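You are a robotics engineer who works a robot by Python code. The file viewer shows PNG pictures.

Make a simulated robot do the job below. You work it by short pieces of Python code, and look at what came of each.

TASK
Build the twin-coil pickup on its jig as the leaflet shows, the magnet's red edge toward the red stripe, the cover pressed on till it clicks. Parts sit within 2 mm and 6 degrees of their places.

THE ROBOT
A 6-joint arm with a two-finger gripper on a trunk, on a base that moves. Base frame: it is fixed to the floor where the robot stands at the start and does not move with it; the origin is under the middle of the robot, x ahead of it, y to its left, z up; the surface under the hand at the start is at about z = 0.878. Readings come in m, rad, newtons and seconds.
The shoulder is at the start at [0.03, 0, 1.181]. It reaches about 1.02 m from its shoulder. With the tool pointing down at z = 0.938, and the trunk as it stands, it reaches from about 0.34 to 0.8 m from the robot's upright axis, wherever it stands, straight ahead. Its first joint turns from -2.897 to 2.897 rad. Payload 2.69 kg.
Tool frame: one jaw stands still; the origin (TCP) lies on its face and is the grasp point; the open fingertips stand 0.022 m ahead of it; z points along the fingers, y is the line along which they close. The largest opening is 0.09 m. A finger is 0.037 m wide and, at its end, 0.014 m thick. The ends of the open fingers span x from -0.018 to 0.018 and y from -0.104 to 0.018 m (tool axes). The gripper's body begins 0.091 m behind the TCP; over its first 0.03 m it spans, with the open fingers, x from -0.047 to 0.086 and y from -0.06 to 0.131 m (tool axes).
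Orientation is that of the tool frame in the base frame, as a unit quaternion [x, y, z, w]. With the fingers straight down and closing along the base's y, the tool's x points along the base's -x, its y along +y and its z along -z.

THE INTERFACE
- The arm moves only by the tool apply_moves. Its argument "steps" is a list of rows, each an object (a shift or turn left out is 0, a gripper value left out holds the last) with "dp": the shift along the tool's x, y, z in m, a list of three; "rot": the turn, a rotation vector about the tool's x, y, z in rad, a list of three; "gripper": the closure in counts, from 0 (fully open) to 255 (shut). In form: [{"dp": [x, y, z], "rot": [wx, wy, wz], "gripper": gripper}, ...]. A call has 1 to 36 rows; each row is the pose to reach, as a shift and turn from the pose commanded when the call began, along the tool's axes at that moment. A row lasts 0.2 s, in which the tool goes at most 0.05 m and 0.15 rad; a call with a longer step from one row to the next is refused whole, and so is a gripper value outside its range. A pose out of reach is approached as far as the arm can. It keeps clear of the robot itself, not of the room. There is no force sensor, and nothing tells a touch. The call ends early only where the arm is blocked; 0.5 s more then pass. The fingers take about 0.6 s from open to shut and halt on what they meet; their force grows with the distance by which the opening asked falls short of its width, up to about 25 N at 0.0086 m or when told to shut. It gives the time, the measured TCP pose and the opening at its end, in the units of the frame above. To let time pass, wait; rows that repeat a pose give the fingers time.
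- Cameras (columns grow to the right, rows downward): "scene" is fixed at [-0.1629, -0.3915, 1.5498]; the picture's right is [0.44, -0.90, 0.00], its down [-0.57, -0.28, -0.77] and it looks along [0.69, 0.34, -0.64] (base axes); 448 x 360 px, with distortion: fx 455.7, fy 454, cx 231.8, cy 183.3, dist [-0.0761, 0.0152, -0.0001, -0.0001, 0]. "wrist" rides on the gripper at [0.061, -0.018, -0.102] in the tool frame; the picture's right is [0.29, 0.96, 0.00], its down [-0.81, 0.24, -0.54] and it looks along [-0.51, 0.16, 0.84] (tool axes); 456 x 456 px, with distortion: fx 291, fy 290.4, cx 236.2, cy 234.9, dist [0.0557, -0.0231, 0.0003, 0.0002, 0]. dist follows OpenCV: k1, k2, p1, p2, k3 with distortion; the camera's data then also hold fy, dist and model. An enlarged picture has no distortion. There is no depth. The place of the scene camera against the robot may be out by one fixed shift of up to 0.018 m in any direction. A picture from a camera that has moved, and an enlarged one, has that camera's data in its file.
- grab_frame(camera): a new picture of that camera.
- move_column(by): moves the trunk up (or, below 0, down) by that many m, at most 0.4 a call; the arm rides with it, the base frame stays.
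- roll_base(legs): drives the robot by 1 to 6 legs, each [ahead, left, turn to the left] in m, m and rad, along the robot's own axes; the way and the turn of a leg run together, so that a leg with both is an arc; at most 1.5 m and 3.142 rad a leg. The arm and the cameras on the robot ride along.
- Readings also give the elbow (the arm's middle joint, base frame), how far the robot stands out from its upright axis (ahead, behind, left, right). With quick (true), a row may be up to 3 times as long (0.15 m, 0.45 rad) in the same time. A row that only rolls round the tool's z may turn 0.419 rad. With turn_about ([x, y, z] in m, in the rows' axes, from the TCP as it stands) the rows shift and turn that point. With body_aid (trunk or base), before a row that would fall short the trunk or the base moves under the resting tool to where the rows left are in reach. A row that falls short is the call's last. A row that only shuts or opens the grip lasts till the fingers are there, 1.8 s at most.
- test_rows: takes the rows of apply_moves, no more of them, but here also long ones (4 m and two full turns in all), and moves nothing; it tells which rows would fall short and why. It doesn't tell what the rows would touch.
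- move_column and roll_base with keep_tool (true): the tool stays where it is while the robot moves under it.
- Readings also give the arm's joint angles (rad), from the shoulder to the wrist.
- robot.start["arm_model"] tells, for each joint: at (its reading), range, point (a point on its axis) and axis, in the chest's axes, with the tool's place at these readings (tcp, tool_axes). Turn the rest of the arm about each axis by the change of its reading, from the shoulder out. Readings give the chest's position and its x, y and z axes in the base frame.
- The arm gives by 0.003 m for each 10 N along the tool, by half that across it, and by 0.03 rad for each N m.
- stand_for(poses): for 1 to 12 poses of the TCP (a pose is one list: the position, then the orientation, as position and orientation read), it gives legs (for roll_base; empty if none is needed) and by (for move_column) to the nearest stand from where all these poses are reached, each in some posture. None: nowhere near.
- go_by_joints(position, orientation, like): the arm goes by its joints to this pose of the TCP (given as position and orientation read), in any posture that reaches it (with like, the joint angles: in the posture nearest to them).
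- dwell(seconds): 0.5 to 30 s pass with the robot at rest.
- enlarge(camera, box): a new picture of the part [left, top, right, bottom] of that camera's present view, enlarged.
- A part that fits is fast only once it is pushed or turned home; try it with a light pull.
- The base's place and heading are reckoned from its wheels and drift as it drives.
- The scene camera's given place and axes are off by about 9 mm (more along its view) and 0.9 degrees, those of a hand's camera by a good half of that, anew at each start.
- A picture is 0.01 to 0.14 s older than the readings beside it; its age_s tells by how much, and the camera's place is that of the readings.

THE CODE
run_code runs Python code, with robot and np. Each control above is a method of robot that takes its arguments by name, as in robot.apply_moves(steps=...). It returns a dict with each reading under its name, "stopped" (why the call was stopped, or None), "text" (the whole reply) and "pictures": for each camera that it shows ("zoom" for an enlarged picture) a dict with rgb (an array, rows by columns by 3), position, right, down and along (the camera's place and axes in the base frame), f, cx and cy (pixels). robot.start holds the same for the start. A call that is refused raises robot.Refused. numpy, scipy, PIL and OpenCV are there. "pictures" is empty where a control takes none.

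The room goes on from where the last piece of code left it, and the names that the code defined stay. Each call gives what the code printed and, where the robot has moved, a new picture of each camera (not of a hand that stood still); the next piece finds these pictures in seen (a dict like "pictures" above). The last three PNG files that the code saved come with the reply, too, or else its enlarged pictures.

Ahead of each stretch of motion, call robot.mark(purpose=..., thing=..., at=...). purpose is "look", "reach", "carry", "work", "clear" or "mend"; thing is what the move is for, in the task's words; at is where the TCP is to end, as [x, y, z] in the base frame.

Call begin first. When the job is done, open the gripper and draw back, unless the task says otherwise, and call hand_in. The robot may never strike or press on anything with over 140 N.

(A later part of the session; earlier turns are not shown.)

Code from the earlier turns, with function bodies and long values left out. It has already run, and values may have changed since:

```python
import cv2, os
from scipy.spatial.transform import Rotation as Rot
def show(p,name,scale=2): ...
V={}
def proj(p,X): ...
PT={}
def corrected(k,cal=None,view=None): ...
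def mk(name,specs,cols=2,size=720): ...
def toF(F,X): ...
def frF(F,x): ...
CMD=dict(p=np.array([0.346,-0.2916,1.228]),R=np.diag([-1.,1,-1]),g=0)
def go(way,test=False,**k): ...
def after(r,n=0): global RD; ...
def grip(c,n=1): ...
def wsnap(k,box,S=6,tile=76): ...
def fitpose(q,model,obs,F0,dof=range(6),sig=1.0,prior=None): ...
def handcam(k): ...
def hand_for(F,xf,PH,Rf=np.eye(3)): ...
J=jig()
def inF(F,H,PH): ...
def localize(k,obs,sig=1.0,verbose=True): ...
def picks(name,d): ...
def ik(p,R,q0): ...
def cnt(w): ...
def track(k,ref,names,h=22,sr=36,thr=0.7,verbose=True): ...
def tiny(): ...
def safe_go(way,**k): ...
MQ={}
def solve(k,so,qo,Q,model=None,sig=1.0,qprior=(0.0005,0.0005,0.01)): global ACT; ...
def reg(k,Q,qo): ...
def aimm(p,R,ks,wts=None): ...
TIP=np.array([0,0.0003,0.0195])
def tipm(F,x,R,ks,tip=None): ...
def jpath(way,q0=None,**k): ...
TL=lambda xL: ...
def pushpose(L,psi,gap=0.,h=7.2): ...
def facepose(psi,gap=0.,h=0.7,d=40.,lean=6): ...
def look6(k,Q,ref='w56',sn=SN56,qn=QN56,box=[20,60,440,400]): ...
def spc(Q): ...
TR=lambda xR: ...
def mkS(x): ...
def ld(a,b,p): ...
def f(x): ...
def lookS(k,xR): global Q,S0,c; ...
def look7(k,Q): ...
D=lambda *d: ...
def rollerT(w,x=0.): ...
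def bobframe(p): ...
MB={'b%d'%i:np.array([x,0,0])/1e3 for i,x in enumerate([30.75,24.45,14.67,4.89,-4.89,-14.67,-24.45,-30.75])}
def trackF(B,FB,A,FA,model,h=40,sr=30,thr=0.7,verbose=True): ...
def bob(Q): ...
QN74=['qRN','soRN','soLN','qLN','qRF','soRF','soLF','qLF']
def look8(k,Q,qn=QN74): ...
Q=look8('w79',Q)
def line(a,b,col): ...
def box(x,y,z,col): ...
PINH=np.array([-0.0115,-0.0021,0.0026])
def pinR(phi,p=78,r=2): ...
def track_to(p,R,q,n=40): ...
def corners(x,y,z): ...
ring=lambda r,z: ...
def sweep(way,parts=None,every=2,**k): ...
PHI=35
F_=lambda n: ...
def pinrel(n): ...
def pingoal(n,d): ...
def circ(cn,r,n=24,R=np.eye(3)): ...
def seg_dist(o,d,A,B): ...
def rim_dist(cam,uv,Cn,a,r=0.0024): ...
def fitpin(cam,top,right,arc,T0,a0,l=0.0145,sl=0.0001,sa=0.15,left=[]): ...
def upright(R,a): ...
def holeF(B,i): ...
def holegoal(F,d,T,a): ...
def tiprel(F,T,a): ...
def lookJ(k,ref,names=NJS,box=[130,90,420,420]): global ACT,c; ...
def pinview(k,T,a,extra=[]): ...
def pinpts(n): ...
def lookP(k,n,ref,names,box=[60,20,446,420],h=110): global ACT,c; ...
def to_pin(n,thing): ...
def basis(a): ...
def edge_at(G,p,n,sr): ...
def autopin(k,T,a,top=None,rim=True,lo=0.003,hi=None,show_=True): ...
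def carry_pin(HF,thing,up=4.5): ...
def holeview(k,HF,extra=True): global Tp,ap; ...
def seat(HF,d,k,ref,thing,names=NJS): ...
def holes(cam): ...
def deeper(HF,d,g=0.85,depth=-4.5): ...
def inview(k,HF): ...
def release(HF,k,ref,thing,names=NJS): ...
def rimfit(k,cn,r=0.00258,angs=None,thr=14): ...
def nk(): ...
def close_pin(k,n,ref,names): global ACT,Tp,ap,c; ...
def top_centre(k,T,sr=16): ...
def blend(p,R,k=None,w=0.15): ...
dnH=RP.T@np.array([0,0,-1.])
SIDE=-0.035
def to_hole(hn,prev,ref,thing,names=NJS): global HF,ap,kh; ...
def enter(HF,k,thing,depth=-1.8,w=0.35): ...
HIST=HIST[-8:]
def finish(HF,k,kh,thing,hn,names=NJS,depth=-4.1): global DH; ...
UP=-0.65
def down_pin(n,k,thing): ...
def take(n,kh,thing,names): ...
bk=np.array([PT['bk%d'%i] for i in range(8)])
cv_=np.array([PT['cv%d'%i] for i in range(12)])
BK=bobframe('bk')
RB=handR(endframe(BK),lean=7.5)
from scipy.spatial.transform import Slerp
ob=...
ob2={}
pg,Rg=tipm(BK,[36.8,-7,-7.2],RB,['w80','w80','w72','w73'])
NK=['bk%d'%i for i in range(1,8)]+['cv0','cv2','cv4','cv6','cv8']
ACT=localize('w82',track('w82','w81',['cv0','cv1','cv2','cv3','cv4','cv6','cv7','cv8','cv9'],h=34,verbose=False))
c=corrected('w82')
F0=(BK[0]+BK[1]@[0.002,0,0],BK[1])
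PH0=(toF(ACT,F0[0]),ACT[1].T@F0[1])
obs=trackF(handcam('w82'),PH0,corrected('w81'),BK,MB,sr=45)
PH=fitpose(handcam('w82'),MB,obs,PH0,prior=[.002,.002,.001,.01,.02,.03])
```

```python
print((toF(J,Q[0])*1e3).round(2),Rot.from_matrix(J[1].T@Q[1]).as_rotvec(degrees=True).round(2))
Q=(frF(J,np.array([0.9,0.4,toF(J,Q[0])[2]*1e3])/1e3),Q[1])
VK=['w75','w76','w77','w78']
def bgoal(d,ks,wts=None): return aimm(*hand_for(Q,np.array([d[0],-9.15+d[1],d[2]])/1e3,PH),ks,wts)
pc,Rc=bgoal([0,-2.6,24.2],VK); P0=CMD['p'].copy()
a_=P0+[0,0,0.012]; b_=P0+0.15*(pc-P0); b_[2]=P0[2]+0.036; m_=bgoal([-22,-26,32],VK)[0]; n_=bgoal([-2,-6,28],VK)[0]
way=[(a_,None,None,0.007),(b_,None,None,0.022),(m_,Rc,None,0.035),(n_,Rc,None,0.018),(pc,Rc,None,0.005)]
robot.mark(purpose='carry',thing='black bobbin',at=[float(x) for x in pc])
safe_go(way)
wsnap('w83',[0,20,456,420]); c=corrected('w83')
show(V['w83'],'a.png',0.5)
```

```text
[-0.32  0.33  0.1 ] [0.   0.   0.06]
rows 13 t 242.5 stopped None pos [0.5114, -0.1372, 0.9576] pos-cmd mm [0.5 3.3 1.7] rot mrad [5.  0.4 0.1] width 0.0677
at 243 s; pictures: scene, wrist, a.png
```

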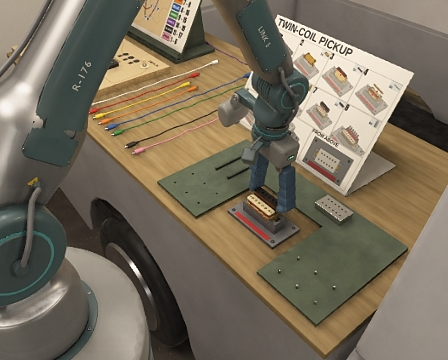

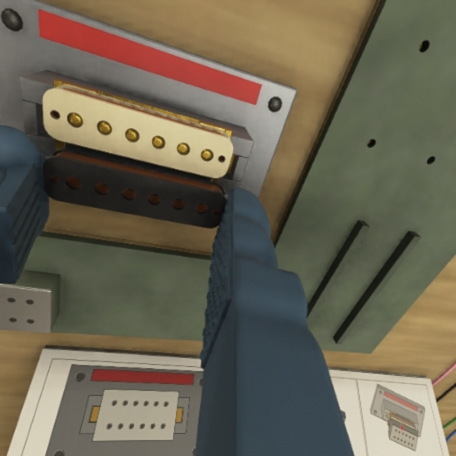

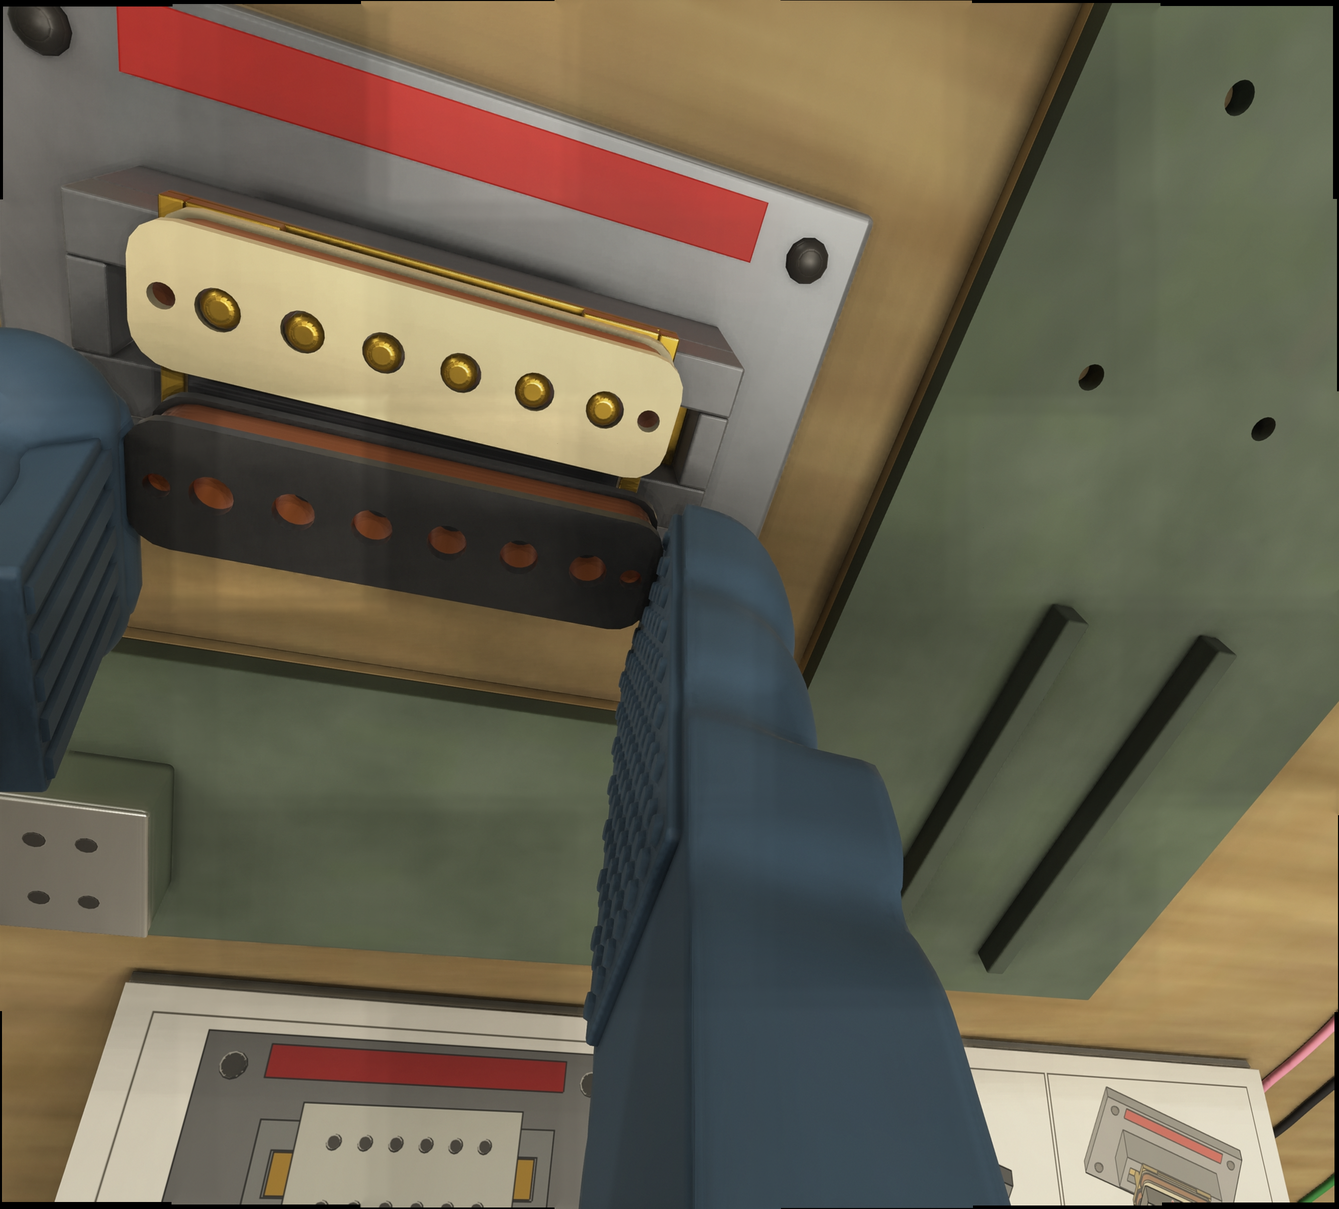

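```python
print(QN74)
k='w83'
so=track(k,'w74',['st0','st1','st2','jLN','jRN','kLN','kRN','cv0','cv6','cv1','cv7'])
qo=track(k,'w76',['@'+n for n in ['qLN','qRN','eLN','eRN','soLN','soRN']],thr=0.5,h=16,sr=45)
Q=solve(k,so,{n[1:]:v for n,v in qo.items()},Q,qprior=(0.001,0.001,0.02)); c=corrected(k)
print('plate',(toF(J,Q[0])*1e3).round(2),Rot.from_matrix(J[1].T@Q[1]).as_rotvec(degrees=True).round(2))
CH8=[]
for i in range(8):
    X0=frF(Q,MB['b%d'%i]+[0,0.00915,0.0152]); X,e=rimfit(k,X0,r=0.00155 if i in(0,7) else 0.00258); CH8.append(X); print(i,(toF(Q,X)*1e3).round(2),round(e,2))
obs=trackF(handcam(k),PH,handcam('w82'),PH,MB,sr=20); PH1=fitpose(handcam(k),MB,obs,PH,prior=[.002,.002,.001,.01,.02,.03])
bob(Q)
MQn=np.array([MQ[n] for n in ['qLN','qRN','eLN','eRN','soLN','soRN','siLN','siRN']])
mk('a.png',[(k,*proj(c,frF(Q,[0.028,0.012,0.008])),220,np.r_[proj(c,frF(Q,MQn)),proj(c,CH8)],1.4),(k,*proj(c,frF(Q,[-0.028,0.012,0.008])),220,np.r_[proj(c,frF(Q,MQn)),proj(c,CH8)],1.4)],cols=2,size=660)
```

```text
['qRN', 'soRN', 'soLN', 'qLN', 'qRF', 'soRF', 'soLF', 'qLF']
ncc {'st0': 0.94, 'st1': 0.98, 'st2': 0.99, 'jLN': 0.56, 'jRN': 0.28, 'kLN': 0.36, 'kRN': 0.44, 'cv0': 0.99, 'cv6': 0.99, 'cv1': 0.99, 'cv7': 0.99}
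ncc {'@qLN': 0.72, '@qRN': 0.67, '@eLN': 0.56, '@eRN': 0.43, '@soLN': 0.42, '@soRN': 0.42}
solve [-0.16  0.2   0.09  0.72  0.66  0.34 -0.37 -0.62 -6.8 ] {'st0': 0.9, 'st1': 0.7, 'st2': 0.5, 'cv0': 0.3, 'cv6': 0.1, 'cv1': 0.3, 'cv7': 0.2, 'qLN': 1.4, 'qRN': 1.0}
w83 hand-cmd mm [ 0.44  3.48 -0.33] mrad [ 4.8  0.9 -2.1]
plate [ 0.53 -0.22  0.1 ] [ 0.    0.   -0.33]
0 [31.19  9.08 15.2 ] 0.03
1 [24.87  9.14 15.2 ] 0.04
2 [15.07  9.2  15.2 ] 0.04
3 [ 5.25  9.27 15.2 ] 0.04
4 [-4.58  9.35 15.2 ] 0.04
5 [-14.41   9.43  15.2 ] 0.04
6 [-24.21   9.51  15.2 ] 0.04
7 [-30.51   9.55  15.2 ] 0.03
ncc {'b0': 0.87, 'b1': 0.34, 'b2': 0.28, 'b3': 0.48, 'b4': 0.73, 'b5': 0.47, 'b6': 0.51, 'b7': 0.34}
fit rms px 0.00 delta [-0.01  0.01  0.02  0.   -0.16  0.09]
part at mm [  2.35 -11.19  24.46] deg [ 0.22 -0.54  0.23]
holes at the bottom [[33.2, -11.02, 13.65], [-28.29, -11.27, 13.07]] plate [ 0.53 -0.22  0.1 ]
at 243 s; pictures: a.png
```

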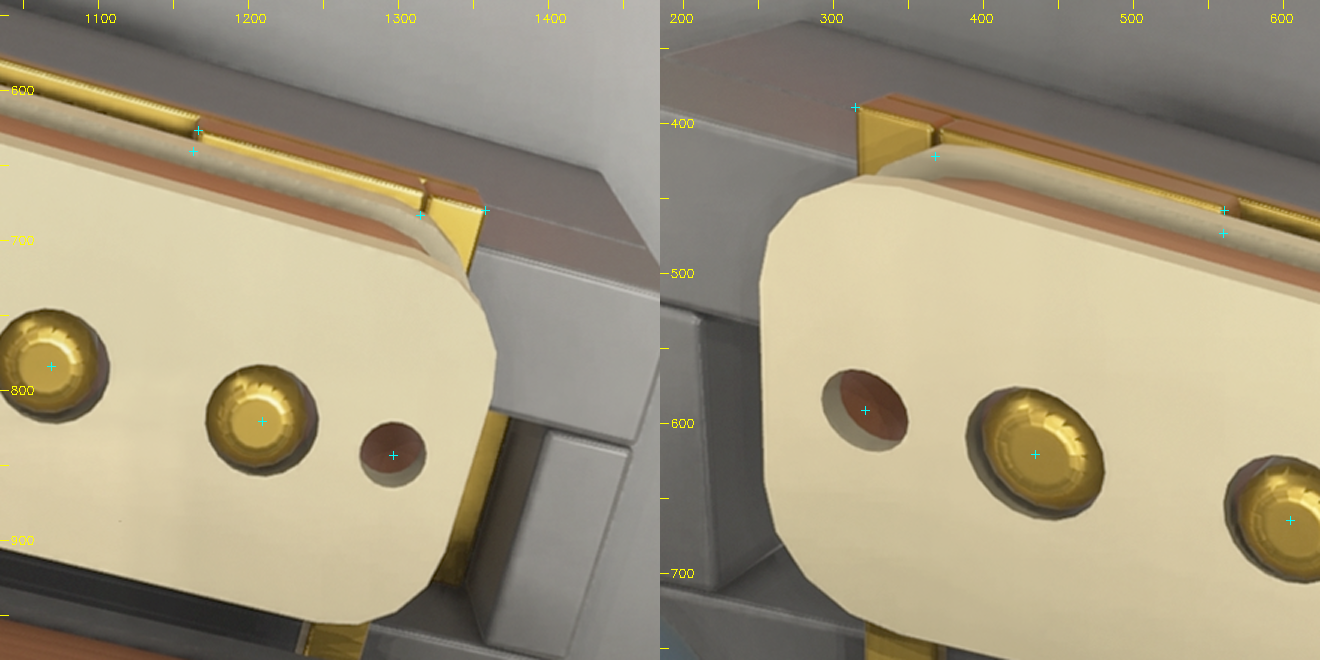

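```python
reg('w83',Q,['qLN','qRN','eLN','eRN','soLN','soRN'])
SN=['st0','st1','st2','jLN','jRN','kLN','kRN','cv0','cv6','cv1','cv7']
def look9(k,Q):
    wsnap(k,[0,20,456,420]); so=track(k,'w83',SN,verbose=False); qo=track(k,'w83',['@'+n for n in ['qLN','qRN','eLN','eRN','soLN','soRN']],thr=0.7,h=18,verbose=False)
    return solve(k,so,{n[1:]:v for n,v in qo.items()},Q)
pc,Rc=bgoal([0.05,-0.15,20.7],VK+['w83'],[0.18]*4+[0.28])
robot.mark(purpose='carry',thing='black bobbin',at=[float(x) for x in pc])
go([(pc,Rc,None,0.0018)])
Q=look9('w84',Q); bob(Q); c=corrected('w84')
mk('a.png',[('w84',*proj(c,frF(Q,[0,0,0.015])),700,None,1.5)],cols=1,size=1000)
```

```text
rows 3 t 243.7 stopped None pos [0.5087, -0.137, 0.9533] pos-cmd mm [-0.3  3.7  1. ] rot mrad [-0.5 -1.3 -4.4] width 0.0677
solve [ 0.27  0.92  0.44 -0.21 -0.84  0.17  0.02 -0.01  0.24] {'st0': 0.2, 'st1': 0.1, 'st2': 0.2, 'jLN': 0.4, 'jRN': 0.2, 'kLN': 0.3, 'kRN': 0.4, 'cv0': 0.2, 'cv6': 0.2, 'cv1': 0.2, 'cv7': 0.1, 'qLN': 0.2, 'qRN': 0.3, 'eLN': 0.2, 'eRN': 0.4, 'soLN': 0.3, 'soRN': 0.3}
w84 hand-cmd mm [ 0.    3.95 -0.44] mrad [ 0.5 -0.8 -4.9]
part at mm [ 1.62 -8.69 20.86] deg [-0.03 -0.2  -0.29]
holes at the bottom [[32.41, -8.85, 9.87], [-29.09, -8.54, 9.65]] plate [ 0.55 -0.24  0.1 ]
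at 244 s; pictures: scene, wrist, a.png
```

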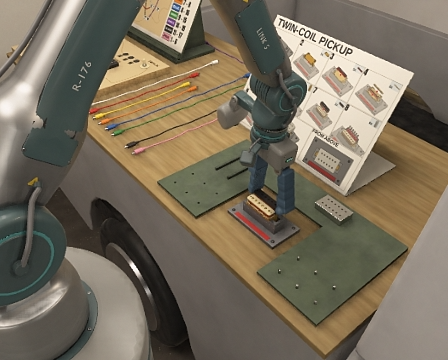

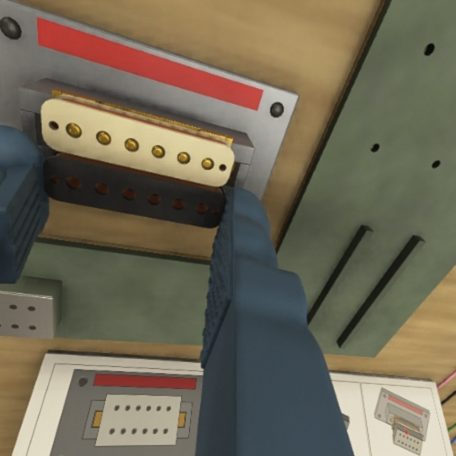

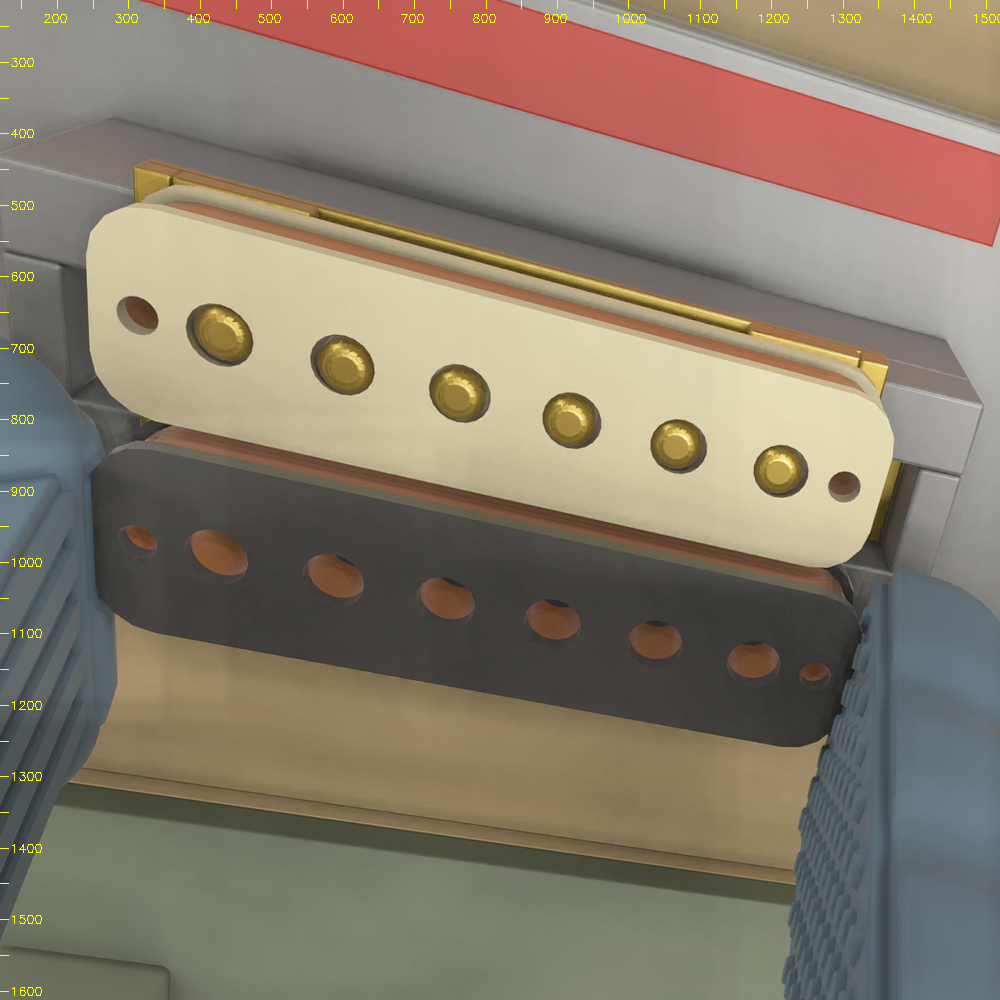

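```python
ks=['w84','w83','w77','w78']; wt=[0.55,0.25,0.1,0.1]
way=[(*bgoal([0.05,-0.1,20.3],ks,wt),None,0.001),(*bgoal([0.05,-0.1,17.6],ks,wt),None,0.0012)]
robot.mark(purpose='carry',thing='black bobbin',at=[float(x) for x in way[-1][0]])
go(way)
Q=look9('w85',Q)
obs=trackF(handcam('w85'),PH,handcam('w84'),PH,MB,sr=25); PH1=fitpose(handcam('w85'),MB,obs,PH,prior=[.002,.002,.001,.01,.02,.03])
bob(Q); c=corrected('w85')
mk('a.png',[('w85',*proj(c,frF(Q,[0,0,0.015])),700,proj(handcam('w85'),frF(PH,np.array(list(MB.values())))),1.5)],cols=1,size=1000)
```

```text
rows 5 t 245.0 stopped None pos [0.5076, -0.1399, 0.9527] pos-cmd mm [-1.1  1.8  3.9] rot mrad [-2.5  4.2  0.9] width 0.0677
solve [ 0.23 -0.1  -0.25 -0.25 -0.83 -0.2  -0.09 -0.02 -0.79] {'st0': 0.2, 'st1': 0.1, 'st2': 0.2, 'jLN': 0.2, 'jRN': 0.6, 'kLN': 0.2, 'kRN': 0.7, 'cv0': 0.1, 'cv6': 0.2, 'cv1': 0.0, 'cv7': 0.0, 'qLN': 0.1, 'qRN': 0.2, 'eLN': 0.2, 'eRN': 0.5, 'soLN': 0.5, 'soRN': 0.3}
w85 hand-cmd mm [-1.03  2.22  1.7 ] mrad [ 0.   2.5 -0.7]
ncc {'b0': 0.98, 'b1': 0.99, 'b2': 0.98, 'b3': 0.98, 'b4': 0.99, 'b5': 0.99, 'b6': 0.98, 'b7': 0.98}
fit rms px 0.06 delta [ 0.   -0.   -0.01  0.    0.3  -0.21]
part at mm [-1.4  -8.81 19.73] deg [0.12 0.07 0.18]
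holes at the bottom [[29.33, -8.69, 8.59], [-32.17, -8.88, 8.67]] plate [ 0.47 -0.26  0.1 ]
at 245 s; pictures: scene, wrist, a.png
```

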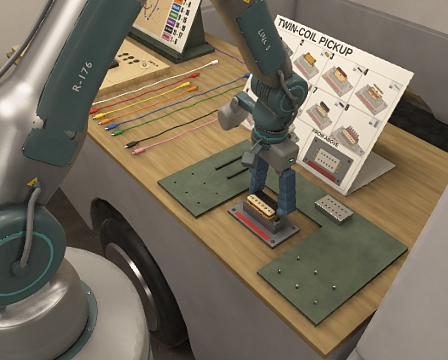

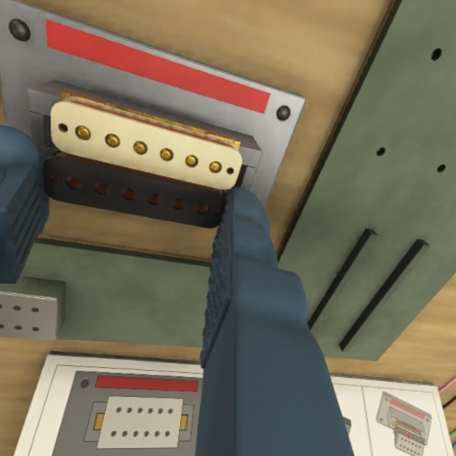

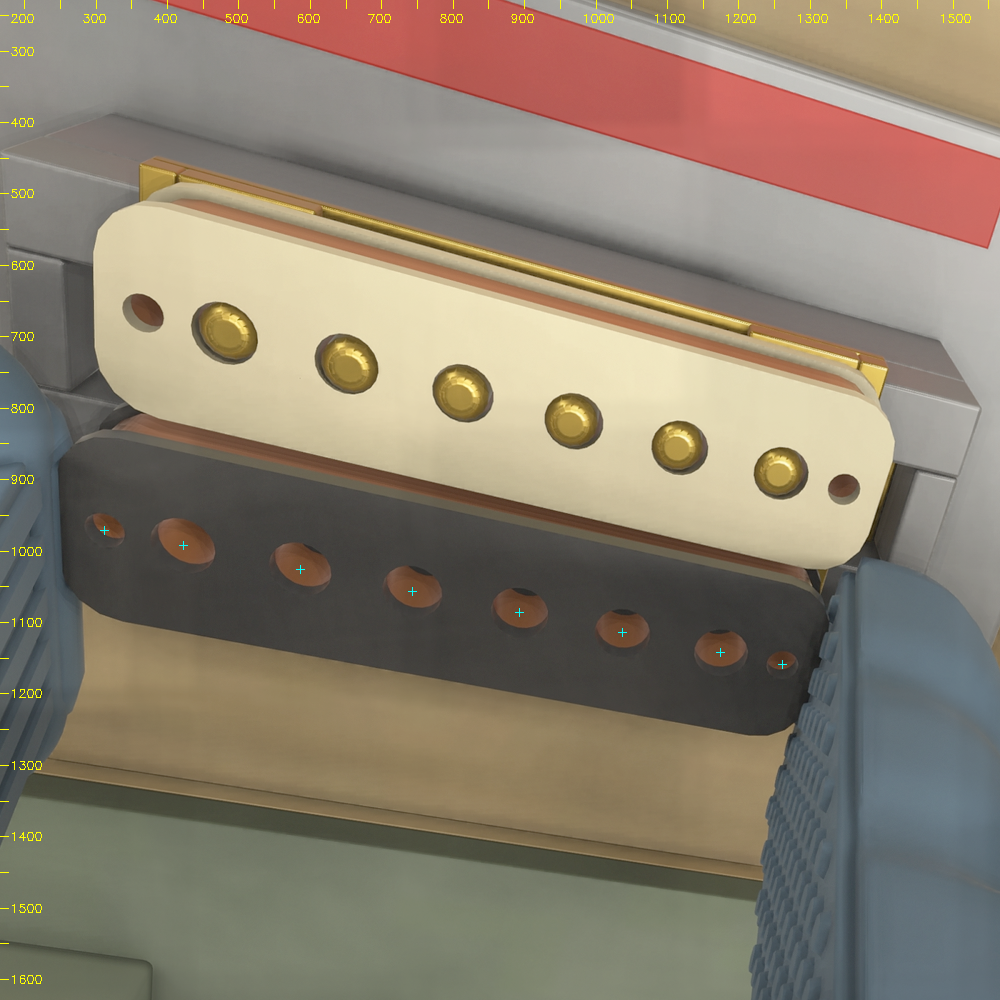

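```python
ks=['w85','w84','w83','w77','w78','w76']; wt=[0.5,0.08,0.08,0.12,0.12,0.1]
def bg2(d):
    p,R=bgoal(d,ks,wt); p[2]=bgoal(d,['w84','w83','w77','w78'])[0][2]; return p,R
way=[(*bg2([-1.1,0.0,19.2]),None,0.001),(*bg2([0.25,0.0,18.8]),None,0.0006),(*bg2([0.2,0.0,17.8]),None,0.001)]
robot.mark(purpose='carry',thing='black bobbin',at=[float(x) for x in way[-1][0]])
go(way)
Q=look9('w86',Q)
obs=trackF(handcam('w86'),PH,handcam('w84'),PH,MB,sr=25,verbose=False); PH1=fitpose(handcam('w86'),MB,obs,PH,prior=[.002,.002,.001,.01,.02,.03])
bob(Q); c=corrected('w86')
mk('a.png',[('w86',*proj(c,frF(Q,[0,0,0.015])),700,proj(handcam('w86'),frF(PH,np.array(list(MB.values())))),1.5)],cols=1,size=1000)
```

```text
rows 6 t 246.4 stopped None pos [0.508, -0.139, 0.9505] pos-cmd mm [-1.3  1.5  1.5] rot mrad [-1.2  1.   5.9] width 0.0677
solve [-0.69  0.13 -0.77  0.67  0.98  0.94  0.12  0.08  4.54] {'st0': 0.1, 'st1': 0.2, 'st2': 0.1, 'jLN': 0.4, 'jRN': 0.4, 'kLN': 0.2, 'kRN': 0.5, 'cv0': 0.1, 'cv6': 0.1, 'cv1': 0.1, 'cv7': 0.1, 'qLN': 0.1, 'qRN': 0.4, 'eLN': 0.3, 'eRN': 0.3, 'soLN': 1.0, 'soRN': 1.0}
w86 hand-cmd mm [-1.1   2.92 -0.46] mrad [-0.9  3.   3.9]
fit rms px 0.06 delta [-0.01  0.    0.    0.   -0.52  0.31]
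part at mm [ 0.35 -8.69 17.67] deg [0.08 0.   0.  ]
holes at the bottom [[31.1, -8.68, 6.57], [-30.4, -8.68, 6.57]] plate [ 0.59 -0.18  0.1 ]
at 246 s; pictures: scene, wrist, a.png
```

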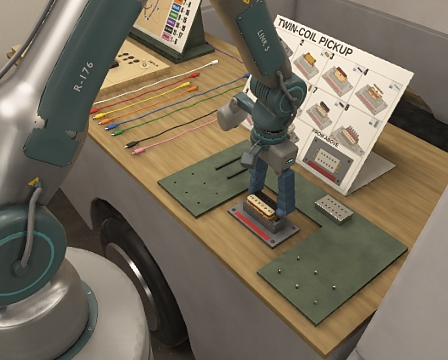

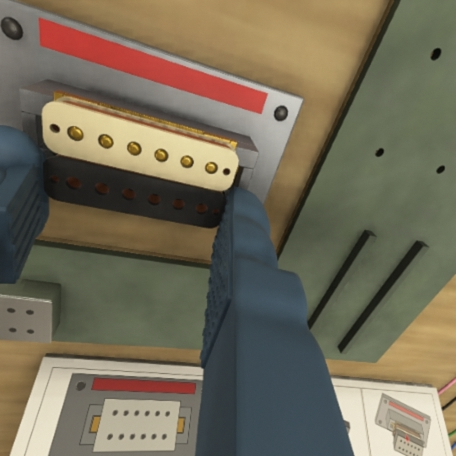

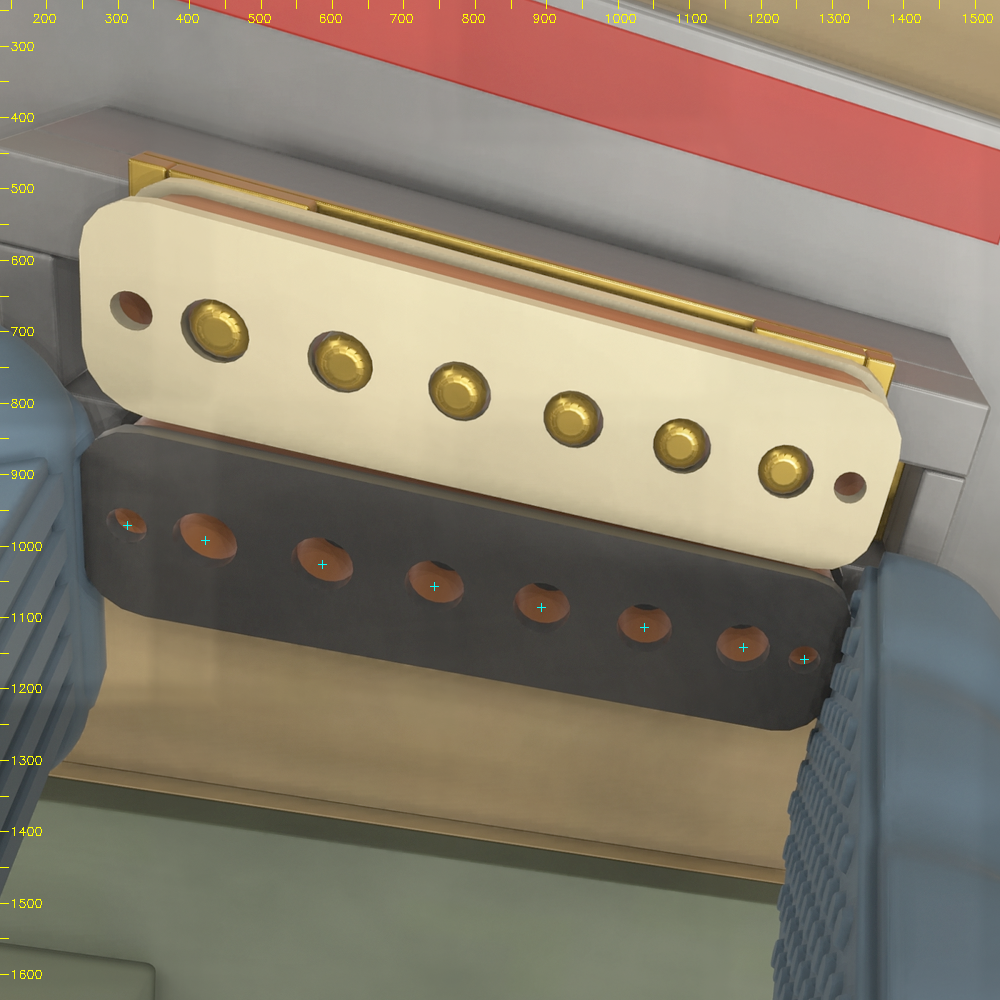

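```python
pc,Rc=bgoal([0.2,0.1,14.7],['w86','w84','w77','w78'],[0.7,0.1,0.1,0.1])
go([(pc,Rc,None,0.001)])
Q=look9('w87',Q)
obs=trackF(handcam('w87'),PH,handcam('w84'),PH,MB,sr=25,verbose=False); PH1=fitpose(handcam('w87'),MB,obs,PH,prior=[.002,.002,.001,.01,.02,.03])
bob(Q); inF(Q,ACT,PH1); c=corrected('w87')
mk('a.png',[('w87',*proj(c,frF(Q,[0,0,0.015])),700,proj(handcam('w87'),frF(PH,np.array(list(MB.values())))),1.5)],cols=1,size=1000)
```

```text
rows 4 t 247.4 stopped None pos [0.5076, -0.1382, 0.9478] pos-cmd mm [-1.7  2.5  1.8] rot mrad [-1.5  1.6  4.4] width 0.0677
solve [-0.29  0.56 -0.48 -0.18 -0.44  2.28  0.02  0.36  1.36] {'st0': 0.2, 'st1': 0.3, 'st2': 0.4, 'jLN': 0.6, 'jRN': 0.4, 'kLN': 0.3, 'kRN': 0.4, 'cv0': 0.1, 'cv6': 0.2, 'cv1': 0.2, 'cv7': 0.2, 'qLN': 0.3, 'qRN': 0.3, 'eLN': 0.5, 'eRN': 0.3, 'soLN': 0.6, 'soRN': 0.5}
w87 hand-cmd mm [-1.07  2.99  0.15] mrad [-0.6  5.   1.2]
fit rms px 0.06 delta [ 0.   -0.   -0.01  0.   -0.21  0.07]
part at mm [ 0.26 -9.07 15.28] deg [ 0.17  0.   -0.14]
holes at the bottom [[31.01, -9.11, 4.18], [-30.49, -8.96, 4.19]] plate [0.6  0.18 0.1 ]
part at mm [ 0.26 -9.07 15.28] deg [ 0.17 -0.01 -0.14]
at 247 s; pictures: scene, wrist, a.png
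```

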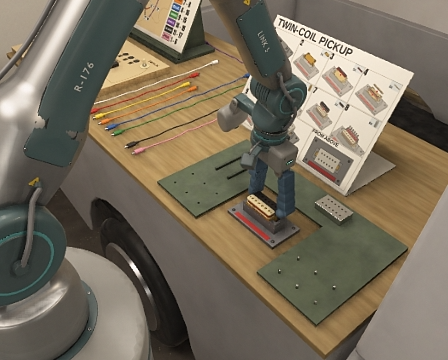

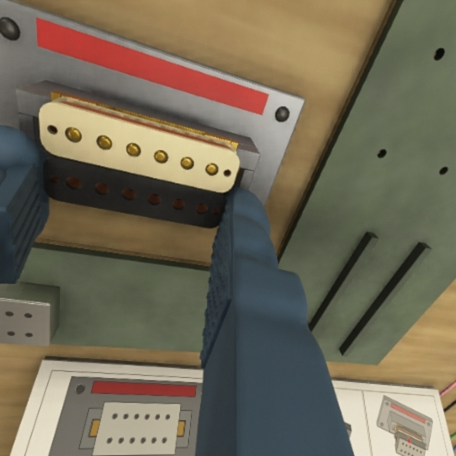

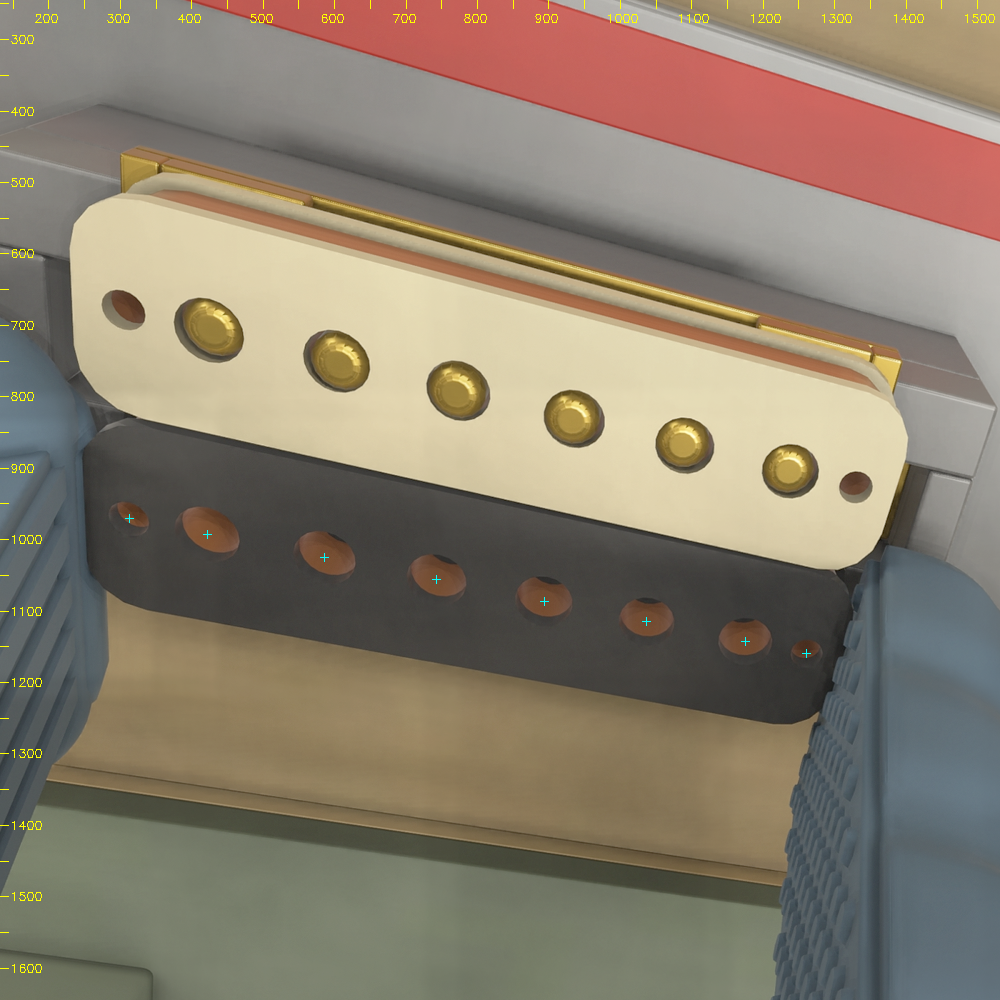

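```python
robot.mark(purpose='clear',thing='black bobbin',at=[float(x) for x in CMD['p']])
grip(cnt(0.075))
Q=look9('w88',Q); c=corrected('w88')
Fb=(frF(ACT,PH[0]),ACT[1]@PH[1])
obs=trackF(c,Fb,handcam('w87'),PH,MB,sr=25,verbose=True); Fb=fitpose(c,MB,obs,Fb,prior=[.002,.002,.001,.01,.02,.03])
print('black in J',(toF(J,Fb[0])*1e3).round(2),Rot.from_matrix(J[1].T@Fb[1]).as_rotvec(degrees=True).round(2))
Fc=(frF(Q,[0.0003,0.0093,0.0152]),Q[1]); oc={}
for i in range(8):
    X,e=rimfit('w88',frF(Fc,MB['b%d'%i]),r=0.00155 if i in(0,7) else 0.00258); oc['b%d'%i]=proj(c,X)
Fc=fitpose(c,MB,oc,Fc,prior=[.002,.002,.001,.01,.02,.03])
print('cream in J',(toF(J,Fc[0])*1e3).round(2),Rot.from_matrix(J[1].T@Fc[1]).as_rotvec(degrees=True).round(2))
print([ (j['range']) for j in robot.start['arm_model']['joints']] if 'joints' in robot.start['arm_model'] else robot.start['arm_model'].keys())
q0=np.array([-0.112,0.895,2.171,-1.534,1.246,-0.176])
for n in ['S3','S4','S5','S0','S1','S2']:
    for ph_ in (25,35,45):
        R=pinR(ph_,74,4); p=PT[n]-R@PINH; print(n,ph_,ik(p,R,q0).round(2))
```

```text
rows 1 t 248.5 stopped None pos [0.5088, -0.1376, 0.946] pos-cmd mm [-0.5  3.1  0. ] rot mrad [ 1.8 -2.9 -0.1] width 0.0742
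solve [ 0.13 -0.12  0.77  0.41  0.48  0.5   0.01 -0.02  0.4 ] {'st0': 0.2, 'st1': 0.2, 'st2': 0.1, 'jLN': 0.5, 'jRN': 0.2, 'kLN': 0.2, 'kRN': 0.3, 'cv0': 0.0, 'cv6': 0.1, 'cv1': 0.2, 'cv7': 0.1, 'qLN': 0.1, 'qRN': 0.7, 'eLN': 0.4, 'eRN': 0.7, 'soLN': 1.0, 'soRN': 0.7}
w88 hand-cmd mm [-1.25  3.52 -1.12] mrad [ 4.1 -1.   1. ]
ncc {'b0': 0.62, 'b1': 0.95, 'b2': 0.94, 'b3': 0.94, 'b4': 0.94, 'b5': 0.94, 'b6': 0.93, 'b7': 0.77}
fit rms px 0.12 delta [-0.98 -0.65  1.6  -0.    4.9   3.12]
black in J [ 0.36 -9.19 15.47] [-0.04 -0.1  -0.  ]
fit rms px 0.12 delta [ 0.06  0.13  0.41 -0.   -1.   -7.5 ]
cream in J [ 0.97  9.59 15.71] [-0.   -0.06 -0.43]
dict_keys(['at', 'range', 'point', 'axis', 'slides', 'tcp', 'tool_axes'])
S3 25 [ 0.05  1.05  2.28 -1.62  1.3   0.17]
S3 35 [ 0.06  1.06  2.38 -1.82  1.36  0.28]
S3 45 [ 0.1   1.09  2.46 -2.04  1.47  0.36]
S4 25 [ 0.18  1.05  2.31 -1.75  1.33  0.21]
S4 35 [ 0.21  1.07  2.41 -1.97  1.41  0.3 ]
S4 45 [ 0.27  1.1   2.49 -2.19  1.54  0.35]
S5 25 [ 0.31  1.05  2.33 -1.89  1.36  0.22]
S5 35 [ 0.36  1.08  2.42 -2.11  1.47  0.29]
S5 45 [ 0.45  1.11  2.49 -2.35  1.61  0.31]
S0 25 [ 0.09  1.05  2.15 -1.63  1.3   0.04]
S0 35 [ 0.11  1.05  2.26 -1.84  1.33  0.14]
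S0 45 [ 0.15  1.06  2.35 -2.07  1.41  0.23]
S1 25 [ 0.21  1.04  2.19 -1.75  1.31  0.07]
S1 35 [ 0.24  1.05  2.29 -1.97  1.36  0.16]
S1 45 [ 0.29  1.06  2.37 -2.21  1.46  0.23]
S2 25 [ 0.33  1.04  2.2  -1.87  1.32  0.09]
S2 35 [ 0.37  1.05  2.3  -2.1   1.39  0.17]
S2 45 [ 0.44  1.06  2.38 -2.35  1.5   0.2 ]
at 249 s; pictures: scene, wrist, 4341_zoom.png, 4342_zoom.png, 4343_zoom.png
```

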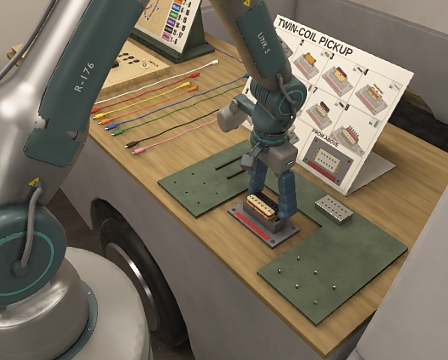

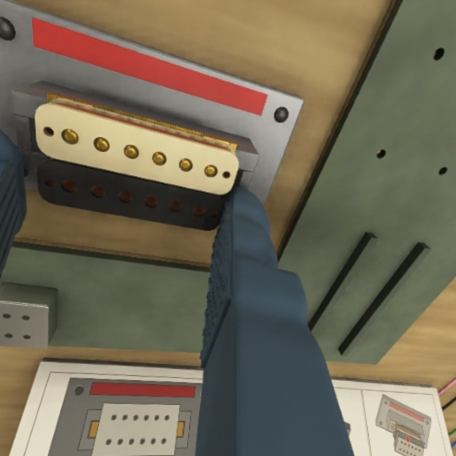

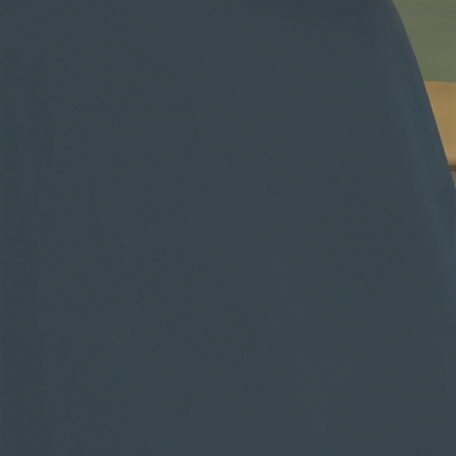

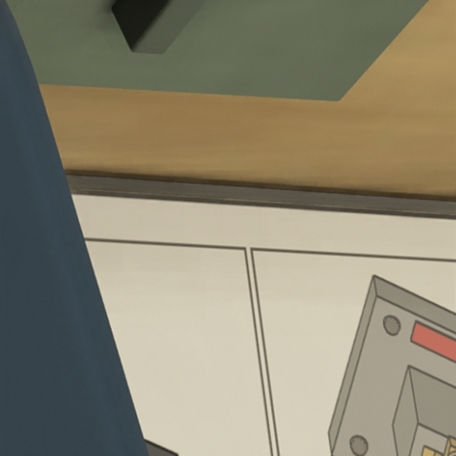

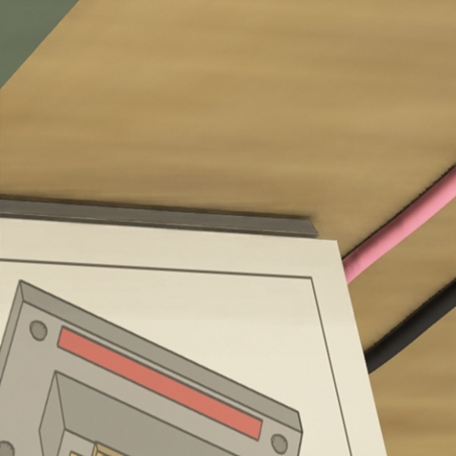

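```python
for i in range(8):
    PT['hc%d'%i]=frF(Fc,MB['b%d'%i]); X=toF(J,frF(Fb,MB['b%d'%i])); X[2]=0.0154; PT['h%d'%i]=frF(J,X)
DH=np.zeros(3)
print(PHI,UP,SIDE,dnH,robot.start['arm_model']['range'],HIST[-12:])
pc,Rc=blend(*pingoal('S3',[0,2.4,7]))
sl=Slerp([0,1],Rot.from_matrix([CMD['R'],Rc])); print('angle',Rot.from_matrix(Rc@CMD['R'].T).magnitude())
P0=CMD['p'].copy(); u0=P0+J[1]@[0.0012,0,0.005]; up=P0+J[1]@[0.0015,0,0.022]; over=pc+[0,0,0.035]
m1=up+0.25*(over-up); m1[2]=up[2]+0.02; m2=up+0.72*(over-up); m2[2]=up[2]+0.012
way=[(u0,None,None,0.005),(up,None,None,0.014),(m1,sl(0.26).as_matrix(),cnt(0.04),0.03),(m2,sl(0.74).as_matrix(),cnt(0.0105),0.03),(over,Rc,None,0.025),(pc,Rc,None,0.012)]
q=jpath(way); sweep(way); go(way,test=True); tiny()
```

```text
35 -0.65 -0.035 [-0.9613 -0.0192  0.275 ] [[-2.86234, 2.86234], [-1.46608, 2.05949], [0.0, 0.0], [0.03491, 2.56563], [-2.86234, 2.86234], [-2.00713, 2.00713], [-3.00197, 3.00197]] ['p18', 'p21', 'p22', 'p24', 'p27', 'p28', 'p34', 'p37', 'p38', 'p41', 'p44', 'p45']
angle 2.4244389148742713
26 min [ 0.04  0.59  1.92 -1.82  0.53 -0.13] max [0.34 1.04 2.44 0.25 1.35 0.27] end [ 0.06  1.04  2.39 -1.82  1.35  0.27] largest step [0.02 0.06 0.06 0.13 0.08 0.05]
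0 fixed [34, 0, 9] moving [-56, 0, 9] body [-39, 7, 111] blob [105, 28, 129] cam [-14, 68, 118] wrist [-23, -18, 168]
2 fixed [35, 0, 26] moving [-56, 0, 27] body [-38, 7, 129] blob [106, 28, 147] cam [-13, 68, 136] wrist [-22, -18, 185]
4 fixed [27, -30, 39] moving [-62, -45, 50] body [-30, -54, 148] blob [117, -52, 147] cam [-16, 19, 157] wrist [32, -60, 201]
6 fixed [23, -9, 43] moving [4, -19, 57] body [51, -26, 149] blob [157, -9, 131] cam [10, 31, 167] wrist [57, -42, 201]
8 fixed [2, 7, 41] moving [-13, -7, 57] body [49, -10, 140] blob [146, 29, 109] cam [2, 37, 169] wrist [66, -27, 189]
10 fixed [-19, 22, 38] moving [-28, 5, 55] body [46, 9, 127] blob [127, 69, 87] cam [-5, 44, 167] wrist [73, -7, 172]
12 fixed [-41, 36, 35] moving [-44, 16, 51] body [38, 31, 113] blob [99, 108, 67] cam [-11, 53, 162] wrist [75, 19, 152]
14 fixed [-64, 49, 33] moving [-60, 28, 48] body [26, 56, 98] blob [63, 146, 51] cam [-18, 64, 156] wrist [70, 49, 131]
16 fixed [-87, 61, 31] moving [-78, 40, 43] body [8, 82, 83] blob [20, 180, 39] cam [-27, 78, 147] wrist [57, 82, 109]
18 fixed [-116, 74, 26] moving [-101, 56, 35] body [-19, 112, 66] blob [-33, 212, 29] cam [-43, 97, 133] wrist [38, 102, 82]
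20 fixed [-142, 85, 15] moving [-123, 70, 20] body [-49, 139, 44] blob [-88, 237, 18] cam [-59, 116, 112] wrist [64, 166, 49]
22 fixed [-139, 71, 0] moving [-83, 0, 1] body [-15, 75, 22] blob [-85, 203, 4] cam [-41, 87, 91] wrist [51, 186, 22]
24 fixed [-139, 71, -19] moving [-83, 0, -18] body [-15, 75, 4] blob [-85, 203, -14] cam [-41, 87, 73] wrist [51, 186, 3]
25 fixed [-139, 71, -26] moving [-83, 0, -25] body [-15, 75, -3] blob [-85, 203, -22] cam [-41, 87, 65] wrist [51, 186, -4]
26 every row is in reach
at 249 s; pictures: scene, wrist, z.png
```

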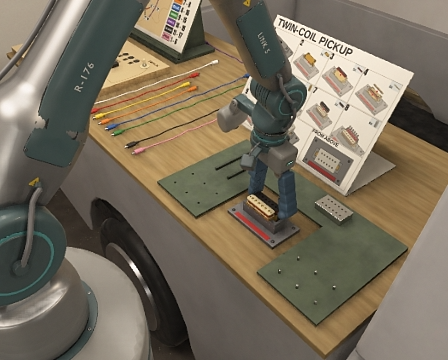

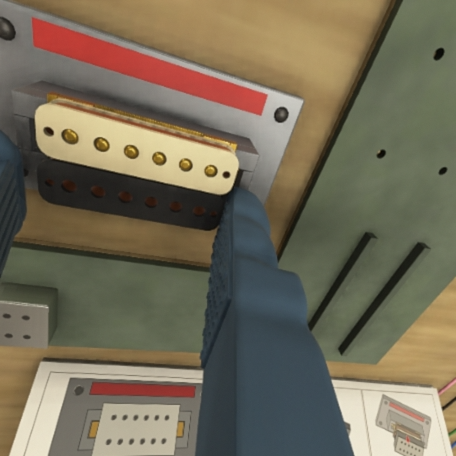

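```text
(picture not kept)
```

```python
robot.mark(purpose='reach',thing='steel pin',at=[float(x) for x in pc])
go(way)
kp=nk(); wsnap(kp,[20,20,456,420]); c=corrected(kp)
LM=['m2','m3','m4','m5','S0','S1','S2','S3','S4','S5','cv0','cv5','cv6','cv11','st3','st2']
print({n:proj(c,PT[n]).round().tolist() for n in LM})
im=V[kp]['rgb'].copy()
for n in LM:
    u=proj(c,PT[n]).round().astype(int); cv2.circle(im,(int(u[0]),int(u[1])),14,(0,255,255),2)
show(im,'a.png',0.5)
```

```text
rows 26 t 254.9 stopped None pos [0.3563, -0.246, 0.9167] pos-cmd mm [-0.9 -0.2  0.7] rot mrad [1.7 0.1 6.4] width 0.0101
{'m2': [1087.0, 2118.0], 'm3': [1875.0, 1126.0], 'm4': [372.0, 94.0], 'm5': [-525.0, 635.0], 'S0': [610.0, 1120.0], 'S1': [984.0, 924.0], 'S2': [1248.0, 788.0], 'S3': [1067.0, 1499.0], 'S4': [1378.0, 1221.0], 'S5': [1594.0, 1031.0], 'cv0': [-1661.0, 252.0], 'cv5': [-708.0, 207.0], 'cv6': [-1758.0, 129.0], 'cv11': [-810.0, 111.0], 'st3': [-364.0, 1929.0], 'st2': [-467.0, 1810.0]}
at 255 s; pictures: scene, wrist, a.png
```

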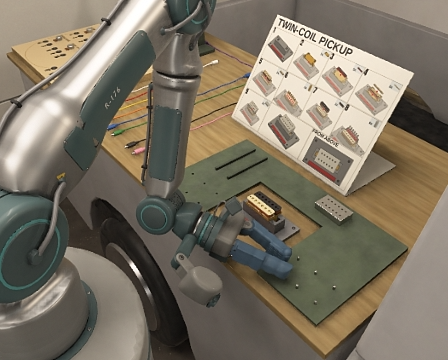

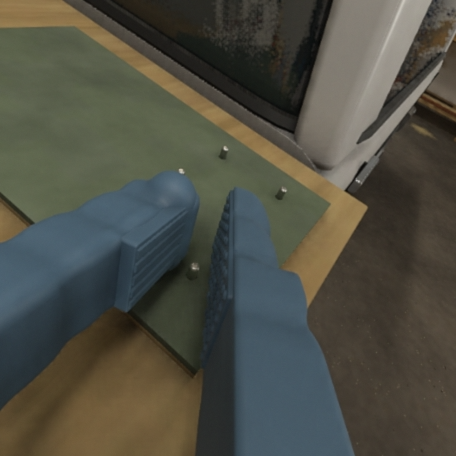

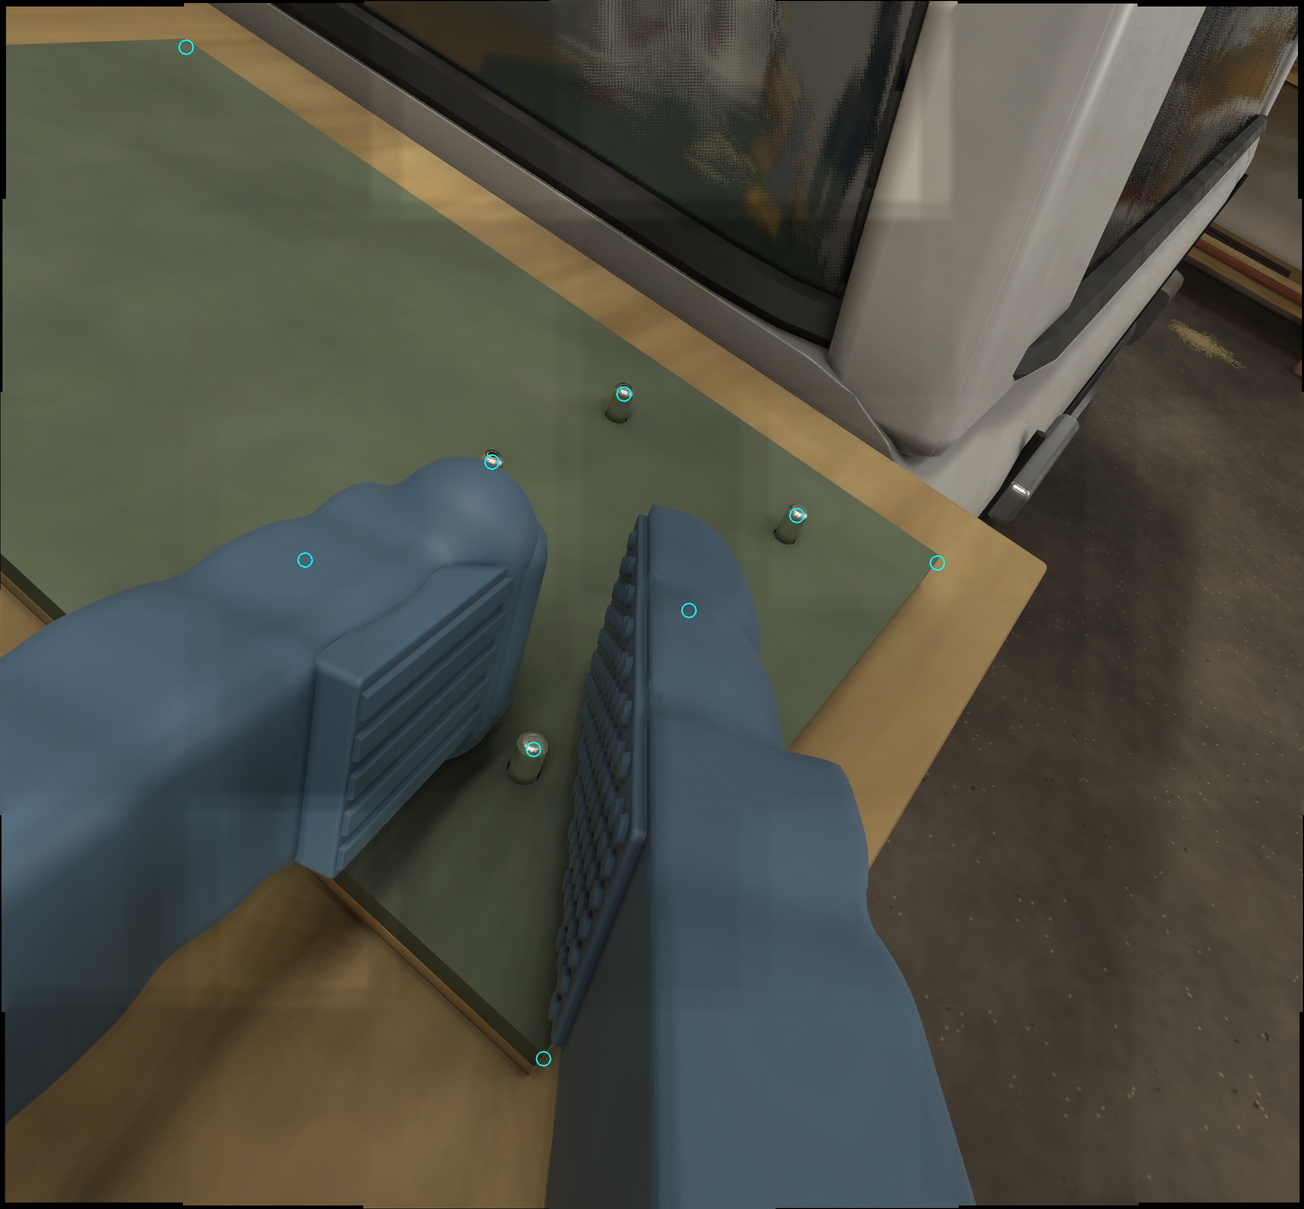

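```python
mk('a.png',[(kp,*proj(c,PT[n]),60,proj(c,[PT[n]]),1.7) for n in ['m2','m3','m4','S1','S2','S5','S3']],cols=4,size=420)
```

```text
at 255 s; pictures: a.png
```

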